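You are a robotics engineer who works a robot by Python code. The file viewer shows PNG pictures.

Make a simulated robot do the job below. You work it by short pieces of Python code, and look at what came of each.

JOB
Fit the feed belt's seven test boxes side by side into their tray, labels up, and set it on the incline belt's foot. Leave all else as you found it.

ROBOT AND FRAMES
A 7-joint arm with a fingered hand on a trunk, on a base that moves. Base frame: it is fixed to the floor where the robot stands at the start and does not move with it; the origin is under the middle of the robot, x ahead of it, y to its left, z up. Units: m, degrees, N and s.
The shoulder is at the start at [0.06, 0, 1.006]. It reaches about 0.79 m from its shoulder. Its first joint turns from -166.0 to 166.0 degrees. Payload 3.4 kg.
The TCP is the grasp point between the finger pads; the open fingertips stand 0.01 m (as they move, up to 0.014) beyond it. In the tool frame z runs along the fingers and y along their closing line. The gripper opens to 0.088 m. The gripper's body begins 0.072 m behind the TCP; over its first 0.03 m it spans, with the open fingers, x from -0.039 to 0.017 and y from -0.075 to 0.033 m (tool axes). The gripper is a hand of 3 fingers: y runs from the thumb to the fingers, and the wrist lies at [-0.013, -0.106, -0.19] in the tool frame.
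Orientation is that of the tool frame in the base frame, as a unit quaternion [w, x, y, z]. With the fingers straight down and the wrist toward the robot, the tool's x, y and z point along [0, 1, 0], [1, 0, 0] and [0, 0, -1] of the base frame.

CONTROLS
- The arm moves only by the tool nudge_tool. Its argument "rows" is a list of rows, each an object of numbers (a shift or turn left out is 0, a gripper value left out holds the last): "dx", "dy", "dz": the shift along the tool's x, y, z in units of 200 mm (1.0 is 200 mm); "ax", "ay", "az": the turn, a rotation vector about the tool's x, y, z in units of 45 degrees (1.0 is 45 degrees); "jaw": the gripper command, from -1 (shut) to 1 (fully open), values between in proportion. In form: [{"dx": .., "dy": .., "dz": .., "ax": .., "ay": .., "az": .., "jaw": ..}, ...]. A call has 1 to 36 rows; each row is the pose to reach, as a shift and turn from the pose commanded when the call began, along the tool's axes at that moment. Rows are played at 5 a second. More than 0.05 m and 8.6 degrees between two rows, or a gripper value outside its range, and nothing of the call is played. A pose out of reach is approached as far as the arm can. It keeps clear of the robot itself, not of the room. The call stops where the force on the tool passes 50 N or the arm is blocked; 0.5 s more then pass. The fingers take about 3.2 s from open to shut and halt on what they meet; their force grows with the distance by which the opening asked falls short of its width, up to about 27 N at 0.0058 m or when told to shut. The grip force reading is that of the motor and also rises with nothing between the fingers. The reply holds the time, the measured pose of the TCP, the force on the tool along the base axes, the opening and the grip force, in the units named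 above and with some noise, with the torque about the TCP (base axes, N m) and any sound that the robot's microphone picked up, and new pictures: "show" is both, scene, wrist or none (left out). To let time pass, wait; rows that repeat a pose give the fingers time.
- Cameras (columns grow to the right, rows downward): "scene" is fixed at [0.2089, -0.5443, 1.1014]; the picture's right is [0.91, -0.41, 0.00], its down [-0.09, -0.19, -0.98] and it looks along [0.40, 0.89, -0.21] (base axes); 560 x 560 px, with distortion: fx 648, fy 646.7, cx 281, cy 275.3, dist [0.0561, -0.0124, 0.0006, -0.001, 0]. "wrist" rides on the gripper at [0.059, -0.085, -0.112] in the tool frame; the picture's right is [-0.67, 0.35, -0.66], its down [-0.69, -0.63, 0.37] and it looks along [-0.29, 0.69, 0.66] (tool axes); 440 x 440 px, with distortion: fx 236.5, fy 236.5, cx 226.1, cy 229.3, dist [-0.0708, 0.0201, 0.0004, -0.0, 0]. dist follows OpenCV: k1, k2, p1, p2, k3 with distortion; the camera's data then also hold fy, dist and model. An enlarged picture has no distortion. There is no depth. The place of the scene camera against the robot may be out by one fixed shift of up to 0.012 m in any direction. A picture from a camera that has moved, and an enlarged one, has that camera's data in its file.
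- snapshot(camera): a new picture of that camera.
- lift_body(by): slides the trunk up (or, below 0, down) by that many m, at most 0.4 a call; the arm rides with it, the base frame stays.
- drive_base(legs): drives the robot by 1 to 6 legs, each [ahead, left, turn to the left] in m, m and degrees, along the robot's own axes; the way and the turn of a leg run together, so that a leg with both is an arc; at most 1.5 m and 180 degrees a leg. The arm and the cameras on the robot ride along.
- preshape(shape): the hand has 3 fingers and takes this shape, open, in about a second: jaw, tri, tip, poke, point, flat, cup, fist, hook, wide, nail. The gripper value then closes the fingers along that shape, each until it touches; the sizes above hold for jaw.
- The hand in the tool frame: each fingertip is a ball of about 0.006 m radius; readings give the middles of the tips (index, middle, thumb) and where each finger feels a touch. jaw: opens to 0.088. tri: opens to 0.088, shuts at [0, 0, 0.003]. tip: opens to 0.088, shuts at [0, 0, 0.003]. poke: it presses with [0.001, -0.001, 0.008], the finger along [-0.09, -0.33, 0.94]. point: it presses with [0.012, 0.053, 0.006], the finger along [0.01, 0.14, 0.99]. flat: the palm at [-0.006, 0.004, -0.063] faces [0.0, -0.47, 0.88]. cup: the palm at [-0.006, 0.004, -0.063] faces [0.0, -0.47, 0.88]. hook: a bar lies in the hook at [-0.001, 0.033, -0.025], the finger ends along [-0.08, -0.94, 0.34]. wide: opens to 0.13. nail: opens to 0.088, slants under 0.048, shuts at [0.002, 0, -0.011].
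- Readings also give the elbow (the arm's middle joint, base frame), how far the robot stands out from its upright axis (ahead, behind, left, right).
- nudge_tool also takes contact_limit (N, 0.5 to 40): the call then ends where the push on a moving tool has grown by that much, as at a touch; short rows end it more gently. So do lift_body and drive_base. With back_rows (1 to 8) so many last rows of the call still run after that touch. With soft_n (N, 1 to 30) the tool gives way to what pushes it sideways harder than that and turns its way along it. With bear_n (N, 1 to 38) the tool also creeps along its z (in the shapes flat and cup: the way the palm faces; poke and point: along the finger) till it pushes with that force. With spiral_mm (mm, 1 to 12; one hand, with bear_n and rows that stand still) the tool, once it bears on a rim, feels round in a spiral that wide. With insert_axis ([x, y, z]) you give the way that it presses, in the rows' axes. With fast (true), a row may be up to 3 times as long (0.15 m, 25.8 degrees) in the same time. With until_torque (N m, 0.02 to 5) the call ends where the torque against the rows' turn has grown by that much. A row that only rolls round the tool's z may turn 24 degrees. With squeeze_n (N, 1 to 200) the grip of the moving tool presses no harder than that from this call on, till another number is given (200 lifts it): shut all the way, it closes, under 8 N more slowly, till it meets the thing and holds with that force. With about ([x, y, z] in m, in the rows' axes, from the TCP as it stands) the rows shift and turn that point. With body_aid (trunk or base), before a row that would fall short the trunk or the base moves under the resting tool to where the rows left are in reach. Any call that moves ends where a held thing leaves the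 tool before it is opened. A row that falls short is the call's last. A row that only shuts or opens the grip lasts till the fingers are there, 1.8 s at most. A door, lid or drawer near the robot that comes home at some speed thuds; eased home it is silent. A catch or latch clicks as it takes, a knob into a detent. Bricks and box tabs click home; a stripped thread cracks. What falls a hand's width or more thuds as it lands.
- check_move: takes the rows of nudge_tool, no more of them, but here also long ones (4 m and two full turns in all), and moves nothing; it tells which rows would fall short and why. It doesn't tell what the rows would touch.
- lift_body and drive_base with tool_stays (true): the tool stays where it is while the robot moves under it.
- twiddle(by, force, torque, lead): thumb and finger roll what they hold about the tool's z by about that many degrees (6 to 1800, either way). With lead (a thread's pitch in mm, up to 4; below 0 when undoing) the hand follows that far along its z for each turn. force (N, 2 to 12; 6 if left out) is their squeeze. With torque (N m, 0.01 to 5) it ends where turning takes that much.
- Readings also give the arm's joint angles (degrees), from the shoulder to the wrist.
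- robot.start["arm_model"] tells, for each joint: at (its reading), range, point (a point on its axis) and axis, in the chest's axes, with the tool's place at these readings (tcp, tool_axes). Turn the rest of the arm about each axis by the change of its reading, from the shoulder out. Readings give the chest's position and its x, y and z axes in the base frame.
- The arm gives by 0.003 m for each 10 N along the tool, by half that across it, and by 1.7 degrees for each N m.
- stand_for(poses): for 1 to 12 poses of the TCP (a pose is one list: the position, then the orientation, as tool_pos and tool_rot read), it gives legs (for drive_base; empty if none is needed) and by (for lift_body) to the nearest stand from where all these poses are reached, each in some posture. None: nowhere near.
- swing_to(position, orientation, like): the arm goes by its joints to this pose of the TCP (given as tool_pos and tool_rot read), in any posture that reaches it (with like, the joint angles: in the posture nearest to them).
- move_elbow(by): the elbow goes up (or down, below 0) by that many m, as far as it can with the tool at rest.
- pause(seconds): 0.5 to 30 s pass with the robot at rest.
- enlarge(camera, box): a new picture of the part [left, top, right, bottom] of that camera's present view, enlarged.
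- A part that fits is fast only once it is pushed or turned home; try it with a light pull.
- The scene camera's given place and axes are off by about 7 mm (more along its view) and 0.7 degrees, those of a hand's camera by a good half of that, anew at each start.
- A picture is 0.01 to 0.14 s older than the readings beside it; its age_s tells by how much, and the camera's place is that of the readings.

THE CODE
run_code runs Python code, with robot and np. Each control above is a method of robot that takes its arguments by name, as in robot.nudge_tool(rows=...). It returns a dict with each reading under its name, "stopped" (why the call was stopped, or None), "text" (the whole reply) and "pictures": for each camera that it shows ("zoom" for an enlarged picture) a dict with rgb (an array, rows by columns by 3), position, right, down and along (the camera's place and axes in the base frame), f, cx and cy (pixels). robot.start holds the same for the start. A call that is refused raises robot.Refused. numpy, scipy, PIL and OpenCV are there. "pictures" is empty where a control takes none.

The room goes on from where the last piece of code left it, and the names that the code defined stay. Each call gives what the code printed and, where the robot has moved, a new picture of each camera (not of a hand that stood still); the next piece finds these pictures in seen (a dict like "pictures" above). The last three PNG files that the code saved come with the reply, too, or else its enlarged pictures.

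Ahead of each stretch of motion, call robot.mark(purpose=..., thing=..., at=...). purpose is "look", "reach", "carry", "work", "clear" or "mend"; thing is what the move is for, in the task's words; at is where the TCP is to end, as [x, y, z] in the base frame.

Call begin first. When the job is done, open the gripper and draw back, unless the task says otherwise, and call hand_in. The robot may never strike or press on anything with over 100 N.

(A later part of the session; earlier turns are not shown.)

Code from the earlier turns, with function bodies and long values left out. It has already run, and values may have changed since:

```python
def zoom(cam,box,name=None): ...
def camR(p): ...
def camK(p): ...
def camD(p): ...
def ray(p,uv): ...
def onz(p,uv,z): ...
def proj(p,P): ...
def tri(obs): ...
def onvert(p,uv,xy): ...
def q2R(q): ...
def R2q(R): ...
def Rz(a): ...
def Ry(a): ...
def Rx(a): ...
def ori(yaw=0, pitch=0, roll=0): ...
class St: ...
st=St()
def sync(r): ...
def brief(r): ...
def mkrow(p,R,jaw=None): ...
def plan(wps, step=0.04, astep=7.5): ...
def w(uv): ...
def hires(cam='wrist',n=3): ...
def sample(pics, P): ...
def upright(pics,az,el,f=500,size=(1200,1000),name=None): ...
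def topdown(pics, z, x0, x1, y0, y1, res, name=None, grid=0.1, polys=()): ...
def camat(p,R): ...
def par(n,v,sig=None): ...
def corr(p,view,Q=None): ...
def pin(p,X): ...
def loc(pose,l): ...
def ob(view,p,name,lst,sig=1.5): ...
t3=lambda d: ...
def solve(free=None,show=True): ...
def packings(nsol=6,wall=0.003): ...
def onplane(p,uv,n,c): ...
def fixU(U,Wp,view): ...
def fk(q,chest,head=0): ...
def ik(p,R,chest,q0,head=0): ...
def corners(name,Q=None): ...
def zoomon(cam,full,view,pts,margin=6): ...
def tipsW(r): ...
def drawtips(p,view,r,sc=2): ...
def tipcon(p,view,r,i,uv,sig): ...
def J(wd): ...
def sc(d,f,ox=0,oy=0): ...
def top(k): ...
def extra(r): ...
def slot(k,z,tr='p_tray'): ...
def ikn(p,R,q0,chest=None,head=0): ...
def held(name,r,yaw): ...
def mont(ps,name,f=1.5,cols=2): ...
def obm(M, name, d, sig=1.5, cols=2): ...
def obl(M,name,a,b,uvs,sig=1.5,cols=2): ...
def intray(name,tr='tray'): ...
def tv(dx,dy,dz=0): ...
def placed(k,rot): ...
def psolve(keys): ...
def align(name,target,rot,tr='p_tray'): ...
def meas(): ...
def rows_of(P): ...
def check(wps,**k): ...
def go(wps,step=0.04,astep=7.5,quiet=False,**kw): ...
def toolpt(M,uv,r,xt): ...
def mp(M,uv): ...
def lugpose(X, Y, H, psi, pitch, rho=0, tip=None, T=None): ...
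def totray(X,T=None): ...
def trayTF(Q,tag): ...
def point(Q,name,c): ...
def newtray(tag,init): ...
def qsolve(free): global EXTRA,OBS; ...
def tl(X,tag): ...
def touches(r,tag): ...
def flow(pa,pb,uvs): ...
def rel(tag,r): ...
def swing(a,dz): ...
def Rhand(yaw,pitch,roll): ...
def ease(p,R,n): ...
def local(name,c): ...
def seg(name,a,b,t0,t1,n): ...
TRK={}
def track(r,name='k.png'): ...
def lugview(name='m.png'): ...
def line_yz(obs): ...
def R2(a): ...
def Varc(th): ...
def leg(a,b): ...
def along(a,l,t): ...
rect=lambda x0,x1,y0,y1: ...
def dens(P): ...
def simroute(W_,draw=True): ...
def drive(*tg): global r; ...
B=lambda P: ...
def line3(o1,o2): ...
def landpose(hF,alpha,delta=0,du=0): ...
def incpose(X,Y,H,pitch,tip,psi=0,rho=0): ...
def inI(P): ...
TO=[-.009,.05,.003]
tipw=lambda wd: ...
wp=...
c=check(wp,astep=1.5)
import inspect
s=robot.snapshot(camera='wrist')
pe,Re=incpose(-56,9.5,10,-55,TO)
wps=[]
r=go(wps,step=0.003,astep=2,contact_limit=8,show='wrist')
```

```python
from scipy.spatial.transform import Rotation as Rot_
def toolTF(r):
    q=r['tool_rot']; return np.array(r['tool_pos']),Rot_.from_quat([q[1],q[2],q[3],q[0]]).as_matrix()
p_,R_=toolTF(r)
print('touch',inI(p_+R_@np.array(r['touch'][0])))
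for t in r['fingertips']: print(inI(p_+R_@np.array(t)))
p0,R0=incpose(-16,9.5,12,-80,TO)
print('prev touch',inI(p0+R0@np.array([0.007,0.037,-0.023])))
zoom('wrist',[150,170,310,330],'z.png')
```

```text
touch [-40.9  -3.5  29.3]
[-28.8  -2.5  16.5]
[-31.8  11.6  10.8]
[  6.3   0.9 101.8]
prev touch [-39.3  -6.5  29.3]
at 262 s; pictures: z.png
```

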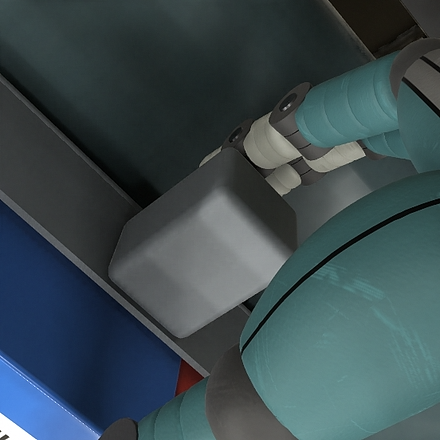

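```python
wps=[]
for X,Y,H,pt in [(-40,9.5,8.3,-59),(-46,9.5,8,-55),(-58,9.5,8,-52)]:
    p,R=incpose(X,Y,H,pt,TO)
    wps.append((p,R,None))
c=check(wps,step=0.0025,astep=2)
if 'every row is in reach' in c['text']:
    r=go(wps,step=0.0025,astep=2,contact_limit=8,show='wrist',quiet=True)
    print(r['stopped'],r['ft_force'],r['touch'],r['joint angles'])
    p_,R_=toolTF(r)
    for t in r['touch']:
        if t is not None: print('touch',inI(p_+R_@np.array(t)))
    for t in r['fingertips']: print(inI(p_+R_@np.array(t)))
    zoom('wrist',[130,170,310,350],'z.png')
```

```text
69 every row is in reach
fingertips at the last pose, as now bent (base frame): [[1.218, -0.827, 0.796], [1.208, -0.813, 0.8], [1.231, -0.886, 0.862]]
Traceback (most recent call last):
  File "code108", line 7, in <module>
    r=go(wps,step=0.0025,astep=2,contact_limit=8,show='wrist',quiet=True)
  File "code65", line 15, in go
    assert len(P)<=36,len(P)
           ^^^^^^^^^^
AssertionError: 69
at 264 s; pictures: scene, wrist
```

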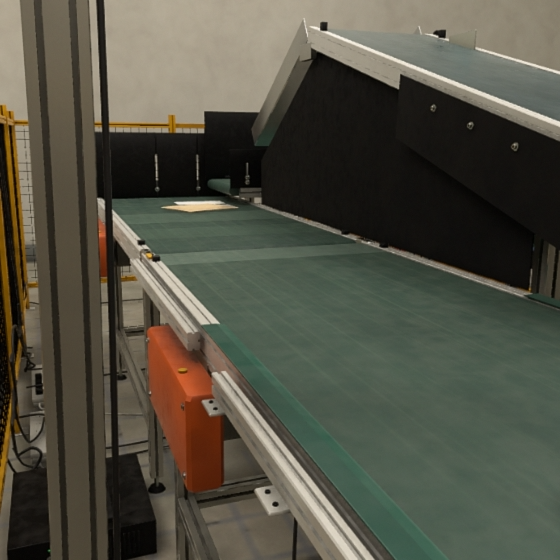

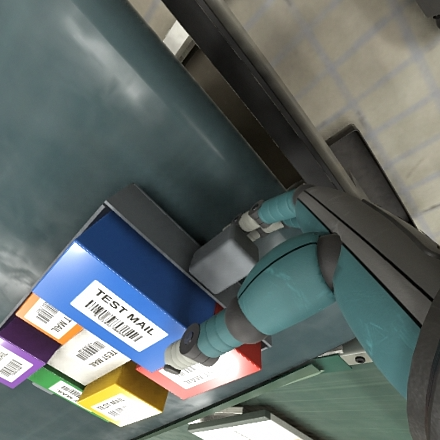

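```python
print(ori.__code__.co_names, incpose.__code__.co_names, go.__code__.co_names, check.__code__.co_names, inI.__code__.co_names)
R0=np.array([[0,1,0],[1,0,0],[0,0,-1.]]).T
pa,Ra=incpose(-32,9.5,10,-66,TO)
print(pa,st.p); print(np.round(Ra-st.R,5))
```

```text
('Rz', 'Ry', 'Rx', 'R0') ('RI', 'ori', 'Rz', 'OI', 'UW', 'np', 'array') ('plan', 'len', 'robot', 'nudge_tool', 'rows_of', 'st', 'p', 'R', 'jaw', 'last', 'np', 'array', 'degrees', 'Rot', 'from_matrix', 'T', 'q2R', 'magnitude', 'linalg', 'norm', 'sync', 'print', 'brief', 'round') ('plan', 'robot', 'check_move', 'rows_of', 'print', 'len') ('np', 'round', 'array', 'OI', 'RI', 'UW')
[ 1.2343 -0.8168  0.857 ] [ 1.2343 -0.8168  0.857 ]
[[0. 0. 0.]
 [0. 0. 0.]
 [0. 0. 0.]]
at 264 s; pictures: none, as the robot has not moved
```

```python
wps=[]
for X_,Y_,H_,pt_ in [(-40,9.5,8.3,-59),(-46,9.5,8,-55),(-58,9.5,8,-52)]:
    pa,Ra=incpose(X_,Y_,H_,pt_,TO)
    wps.append((pa,Ra,None))
    print(np.round(pa,4), inI(pa+Ra@np.array(TO)), inI(pa+Ra@np.array([0,-.05,.001])))
ck=check(wps,step=0.0025,astep=2)
assert np.linalg.norm(wps[-1][0]-st.p)<0.03
if 'every row is in reach' in ck['text']:
    r=go(wps,step=0.0025,astep=2,contact_limit=8,show='wrist',quiet=True)
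    print(r['stopped'],r['ft_force'],r['touch'],r['joint angles'])
    p_,R_=toolTF(r)
    for t_ in r['touch']:
        if t_ is not None: print('touch',inI(p_+R_@np.array(t_)))
    for t_ in r['fingertips']: print(inI(p_+R_@np.array(t_)))
    zoom('wrist',[130,170,310,350],'z.png')
```

```text
[ 1.2342 -0.818   0.8523] [-40.    9.5   8.3] [ 9.8  0.5 95. ]
[ 1.234  -0.8203  0.8496] [-46.    9.5   8. ] [ 9.7  0.5 91.1]
[ 1.2334 -0.8293  0.8455] [-58.    9.5   8. ] [ 2.   0.5 88. ]
10 every row is in reach
fingertips at the last pose, as now bent (base frame): [[1.236, -0.842, 0.806], [1.221, -0.845, 0.798], [1.234, -0.81, 0.89]]
Traceback (most recent call last):
  File "code110", line 10, in <module>
    print(r['stopped'],r['ft_force'],r['touch'],r['joint angles'])
                                     ~^^^^^^^^^
KeyError: 'touch'
at 270 s; pictures: scene, wrist
```

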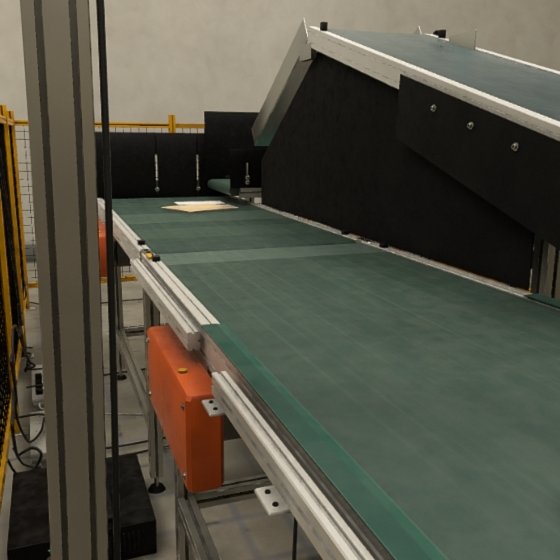

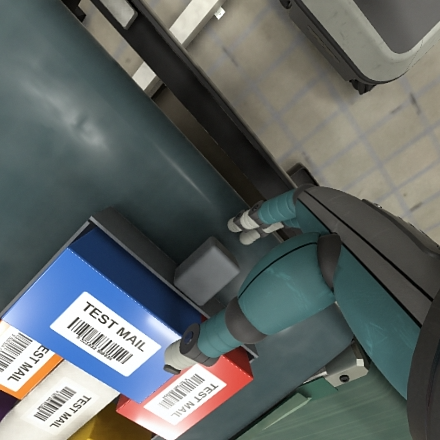

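```python
print(r['text'])
p_,R_=toolTF(r)
for t_ in r['fingertips']: print(inI(p_+R_@np.array(t_)))
a1=seen['wrist']['rgb'].astype(float)
import time; time.sleep(2)
a2=robot.snapshot(camera='wrist')['pictures']['wrist']['rgb'].astype(float)
import cv2
print(cv2.phaseCorrelate(a1[200:440,0:260].mean(2),a2[200:440,0:260].mean(2)))
zoom('wrist',[60,170,300,410],'z.png')
for args in [(-85,9.5,60,-52),(-120,20,170,-55)]:
    pa,Ra=incpose(*args,TO); print(np.round(pa,3))
```

```text
clock: 269.6
tool_pos: [1.2328, -0.8292, 0.8443]
tool_rot: [-0.558, 0.829, -0.031, 0.02]
ft_force: [-0.6, 0.4, 0.0]
torque: [-0.01, -0.05, -0.01]
grip_width: 0.0825
grasp_force: 0.1
shape: jaw
fingertips: [[0.0047, 0.0483, 0.0019], [-0.0101, 0.0492, 0.003], [0.0, -0.0495, 0.0011]]
joint angles: [-21.4, 44.5, -20.7, 101.2, -138.2, -8.2, -22.3]
elbow: [1.193, -1.1824, 1.2365]
joints allow a turn about the tool's z of: [100.0, -100.0]
trunk travel left (down, up): [-0.547, 0.043]
robot x, y, heading: [1.2708, -1.4353, 93.3]
stands out: [0.633, 0.274, 0.264, 0.279]
chest position: [1.2679, -1.4334, 1.0729]
chest axes: [[-0.0571, 0.9984, 0.0], [-0.9984, -0.0571, -0.0007], [-0.0007, 0.0, 1.0]]
stops so far: 1
[-58.1  -3.5   8.8]
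[-57.7  11.3   7.4]
[ 1.5  1.  86.4]
((0.013992827520212359, 0.003967633000399928), 0.9822126731234708)
[ 1.23  -0.869  0.888]
[ 1.215 -0.935  0.985]
at 270 s; pictures: z.png
```

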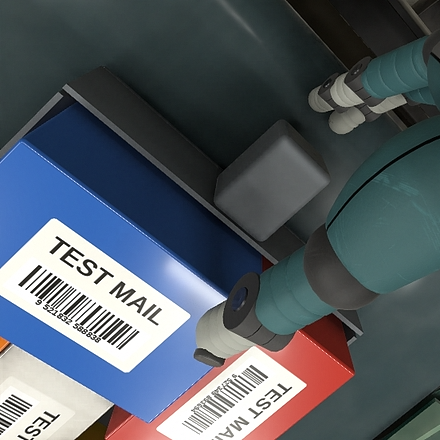

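```python
camp=np.array([0.059,-0.085,-0.112]); camR=np.array([[-0.67,0.35,-0.66],[-0.69,-0.63,0.37],[-0.29,0.69,0.66]])
def Iw(X,Y,H):
    pa,Ra=incpose(X,Y,H,-60,[0,0,0]); return pa
for args in [(-130,9.5,170,-58),(-130,9.5,170,-65),(-120,9.5,180,-60)]:
    pa,Ra=incpose(*args,TO)
    out=[]
    for c_ in [(-14,-78,0),(-14,78,0),(214,78,40),(214,-78,40)]:
        v_=camR@(Ra.T@(Iw(*c_)-pa)-camp); out.append((int(226+236.5*v_[0]/v_[2]),int(229+236.5*v_[1]/v_[2])))
    print(args,np.round(pa,3),out)
wps=[(*incpose(-66,9.5,22,-52,TO),None,0.008),(*incpose(-120,9.5,165,-59,TO),None,0.025),(*incpose(-125,9.5,180,-60,TO),None,0.008)]
ck=check(wps,step=0.025,astep=4)
```

```text
(-130, 9.5, 170, -58) [ 1.225 -0.948  0.983] [(131, 202), (206, 271), (106, 366), (20, 311)]
(-130, 9.5, 170, -65) [ 1.224 -0.954  0.984] [(144, 191), (215, 259), (122, 341), (46, 288)]
(-120, 9.5, 180, -60) [ 1.225 -0.942  0.996] [(142, 193), (213, 261), (117, 350), (36, 296)]
13 every row is in reach
fingertips at the last pose, as now bent (base frame): [[1.228, -0.958, 0.945], [1.213, -0.956, 0.945], [1.225, -0.934, 1.041]]
at 270 s; pictures: scene, wrist
```

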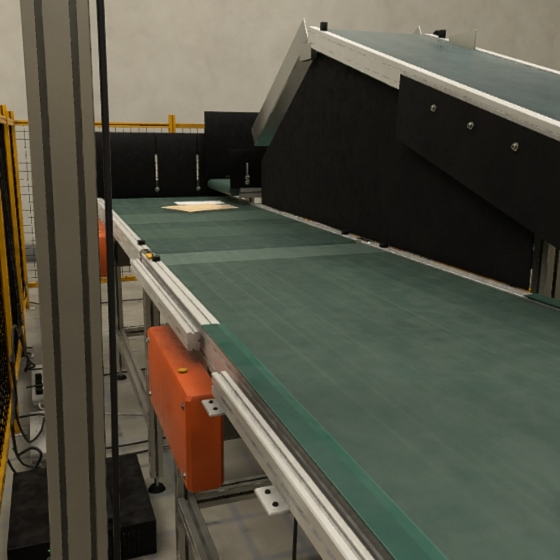

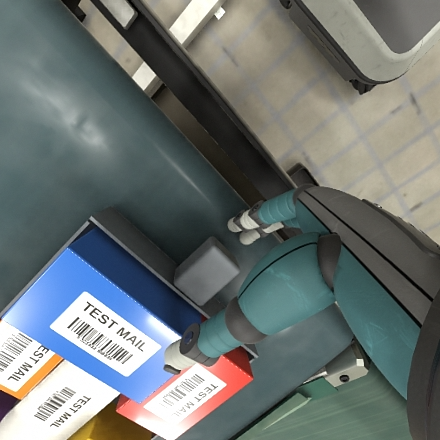

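```python
robot.mark(purpose='clear',thing='tray',at=[float(x_) for x_ in wps[-1][0]])
r=go(wps,step=0.025,astep=4,show='wrist',quiet=True)
print(r['text'])
z_=robot.enlarge(camera='wrist',box=[20,170,240,390])
```

```text
clock: 272.7
tool_pos: [1.2241, -0.9476, 0.9942]
tool_rot: [-0.614, 0.789, -0.027, 0.021]
ft_force: [0.4, -0.3, 0.5]
torque: [0.01, -0.04, 0.01]
grip_width: 0.0825
grasp_force: 0.0
shape: jaw
fingertips: [[0.0047, 0.0483, 0.0019], [-0.0101, 0.0492, 0.003], [0.0, -0.0495, 0.0011]]
joint angles: [-100.5, 18.8, -94.9, 135.1, -140.8, -11.0, -17.3]
elbow: [1.1782, -1.3604, 1.3186]
joints allow a turn about the tool's z of: [10.0, -120.0]
trunk travel left (down, up): [-0.547, 0.043]
robot x, y, heading: [1.2708, -1.4353, 93.3]
stands out: [0.508, 0.274, 0.264, 0.279]
chest position: [1.2663, -1.4346, 1.0734]
chest axes: [[-0.0571, 0.9984, 0.0005], [-0.9984, -0.0571, -0.0007], [-0.0007, -0.0006, 1.0]]
stops so far: 1
at 273 s; pictures: scene, wrist, 388_zoom.png
```

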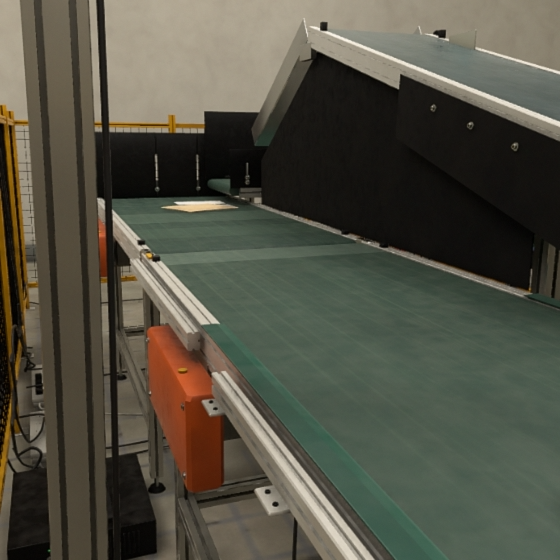

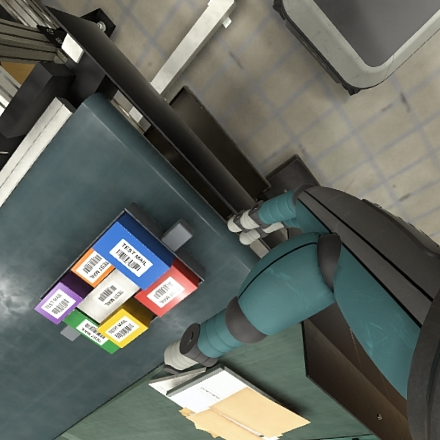

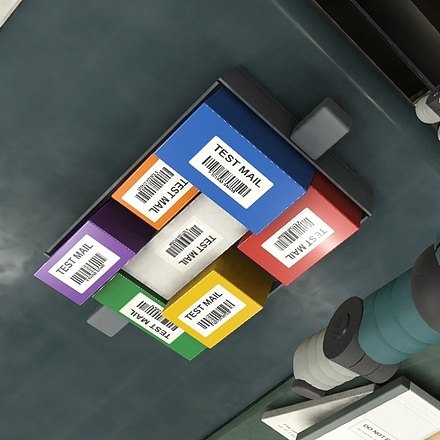

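```python
b1=robot.enlarge(camera='wrist',box=[30,190,210,370])['pictures']['zoom']['rgb'].astype(float)
rp=robot.pause(seconds=4)
b2=robot.enlarge(camera='wrist',box=[30,190,210,370])['pictures']['zoom']['rgb'].astype(float)
print(cv2.phaseCorrelate(b1.mean(2),b2.mean(2)), rp['ft_force'], rp.get('sound'))
from PIL import Image
Image.fromarray(b2.astype(np.uint8)).resize((880,880),Image.LANCZOS).save('final.png')
```

```text
((0.05092289232416647, -0.09135287470977005), 0.9618678858815659) [0.4, -0.8, 0.1] None
at 277 s; pictures: scene, wrist, final.png
```

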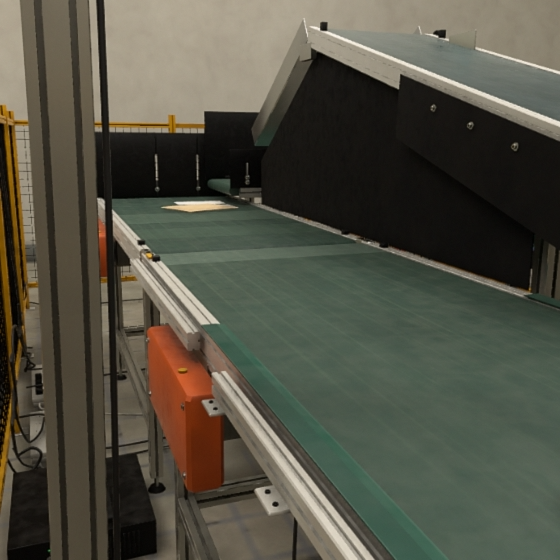

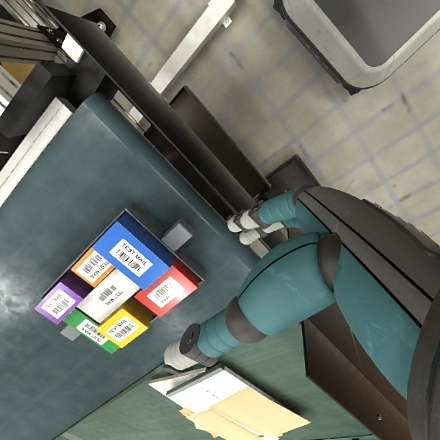

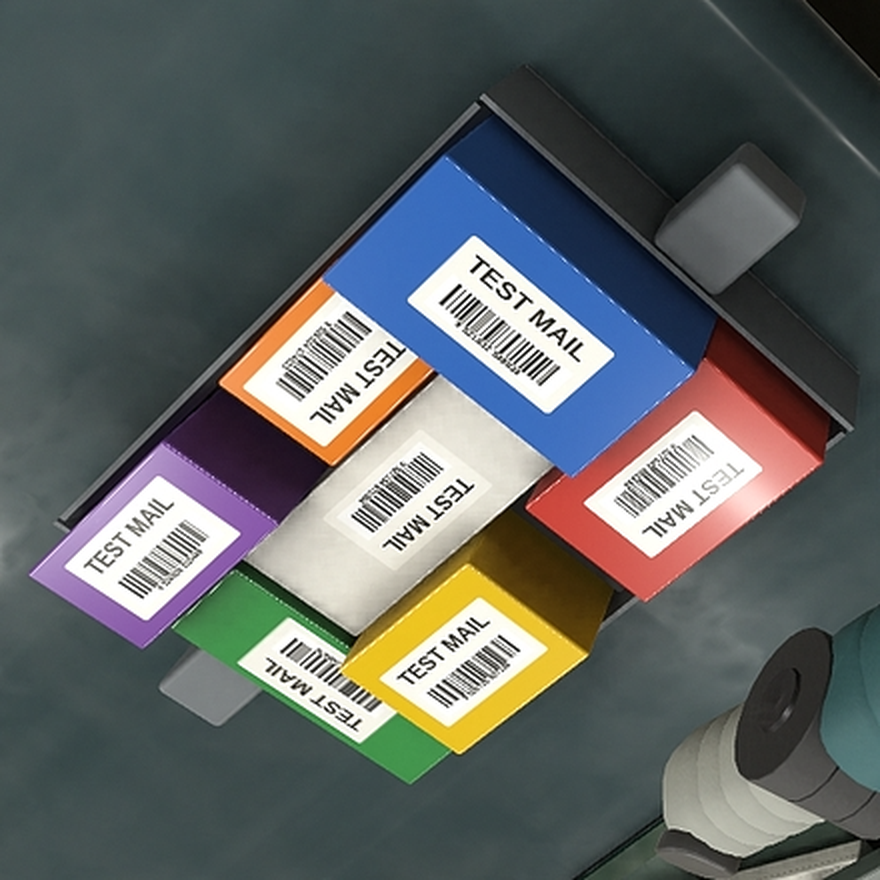

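Request:
hand_in()

```text
Handed in.
```

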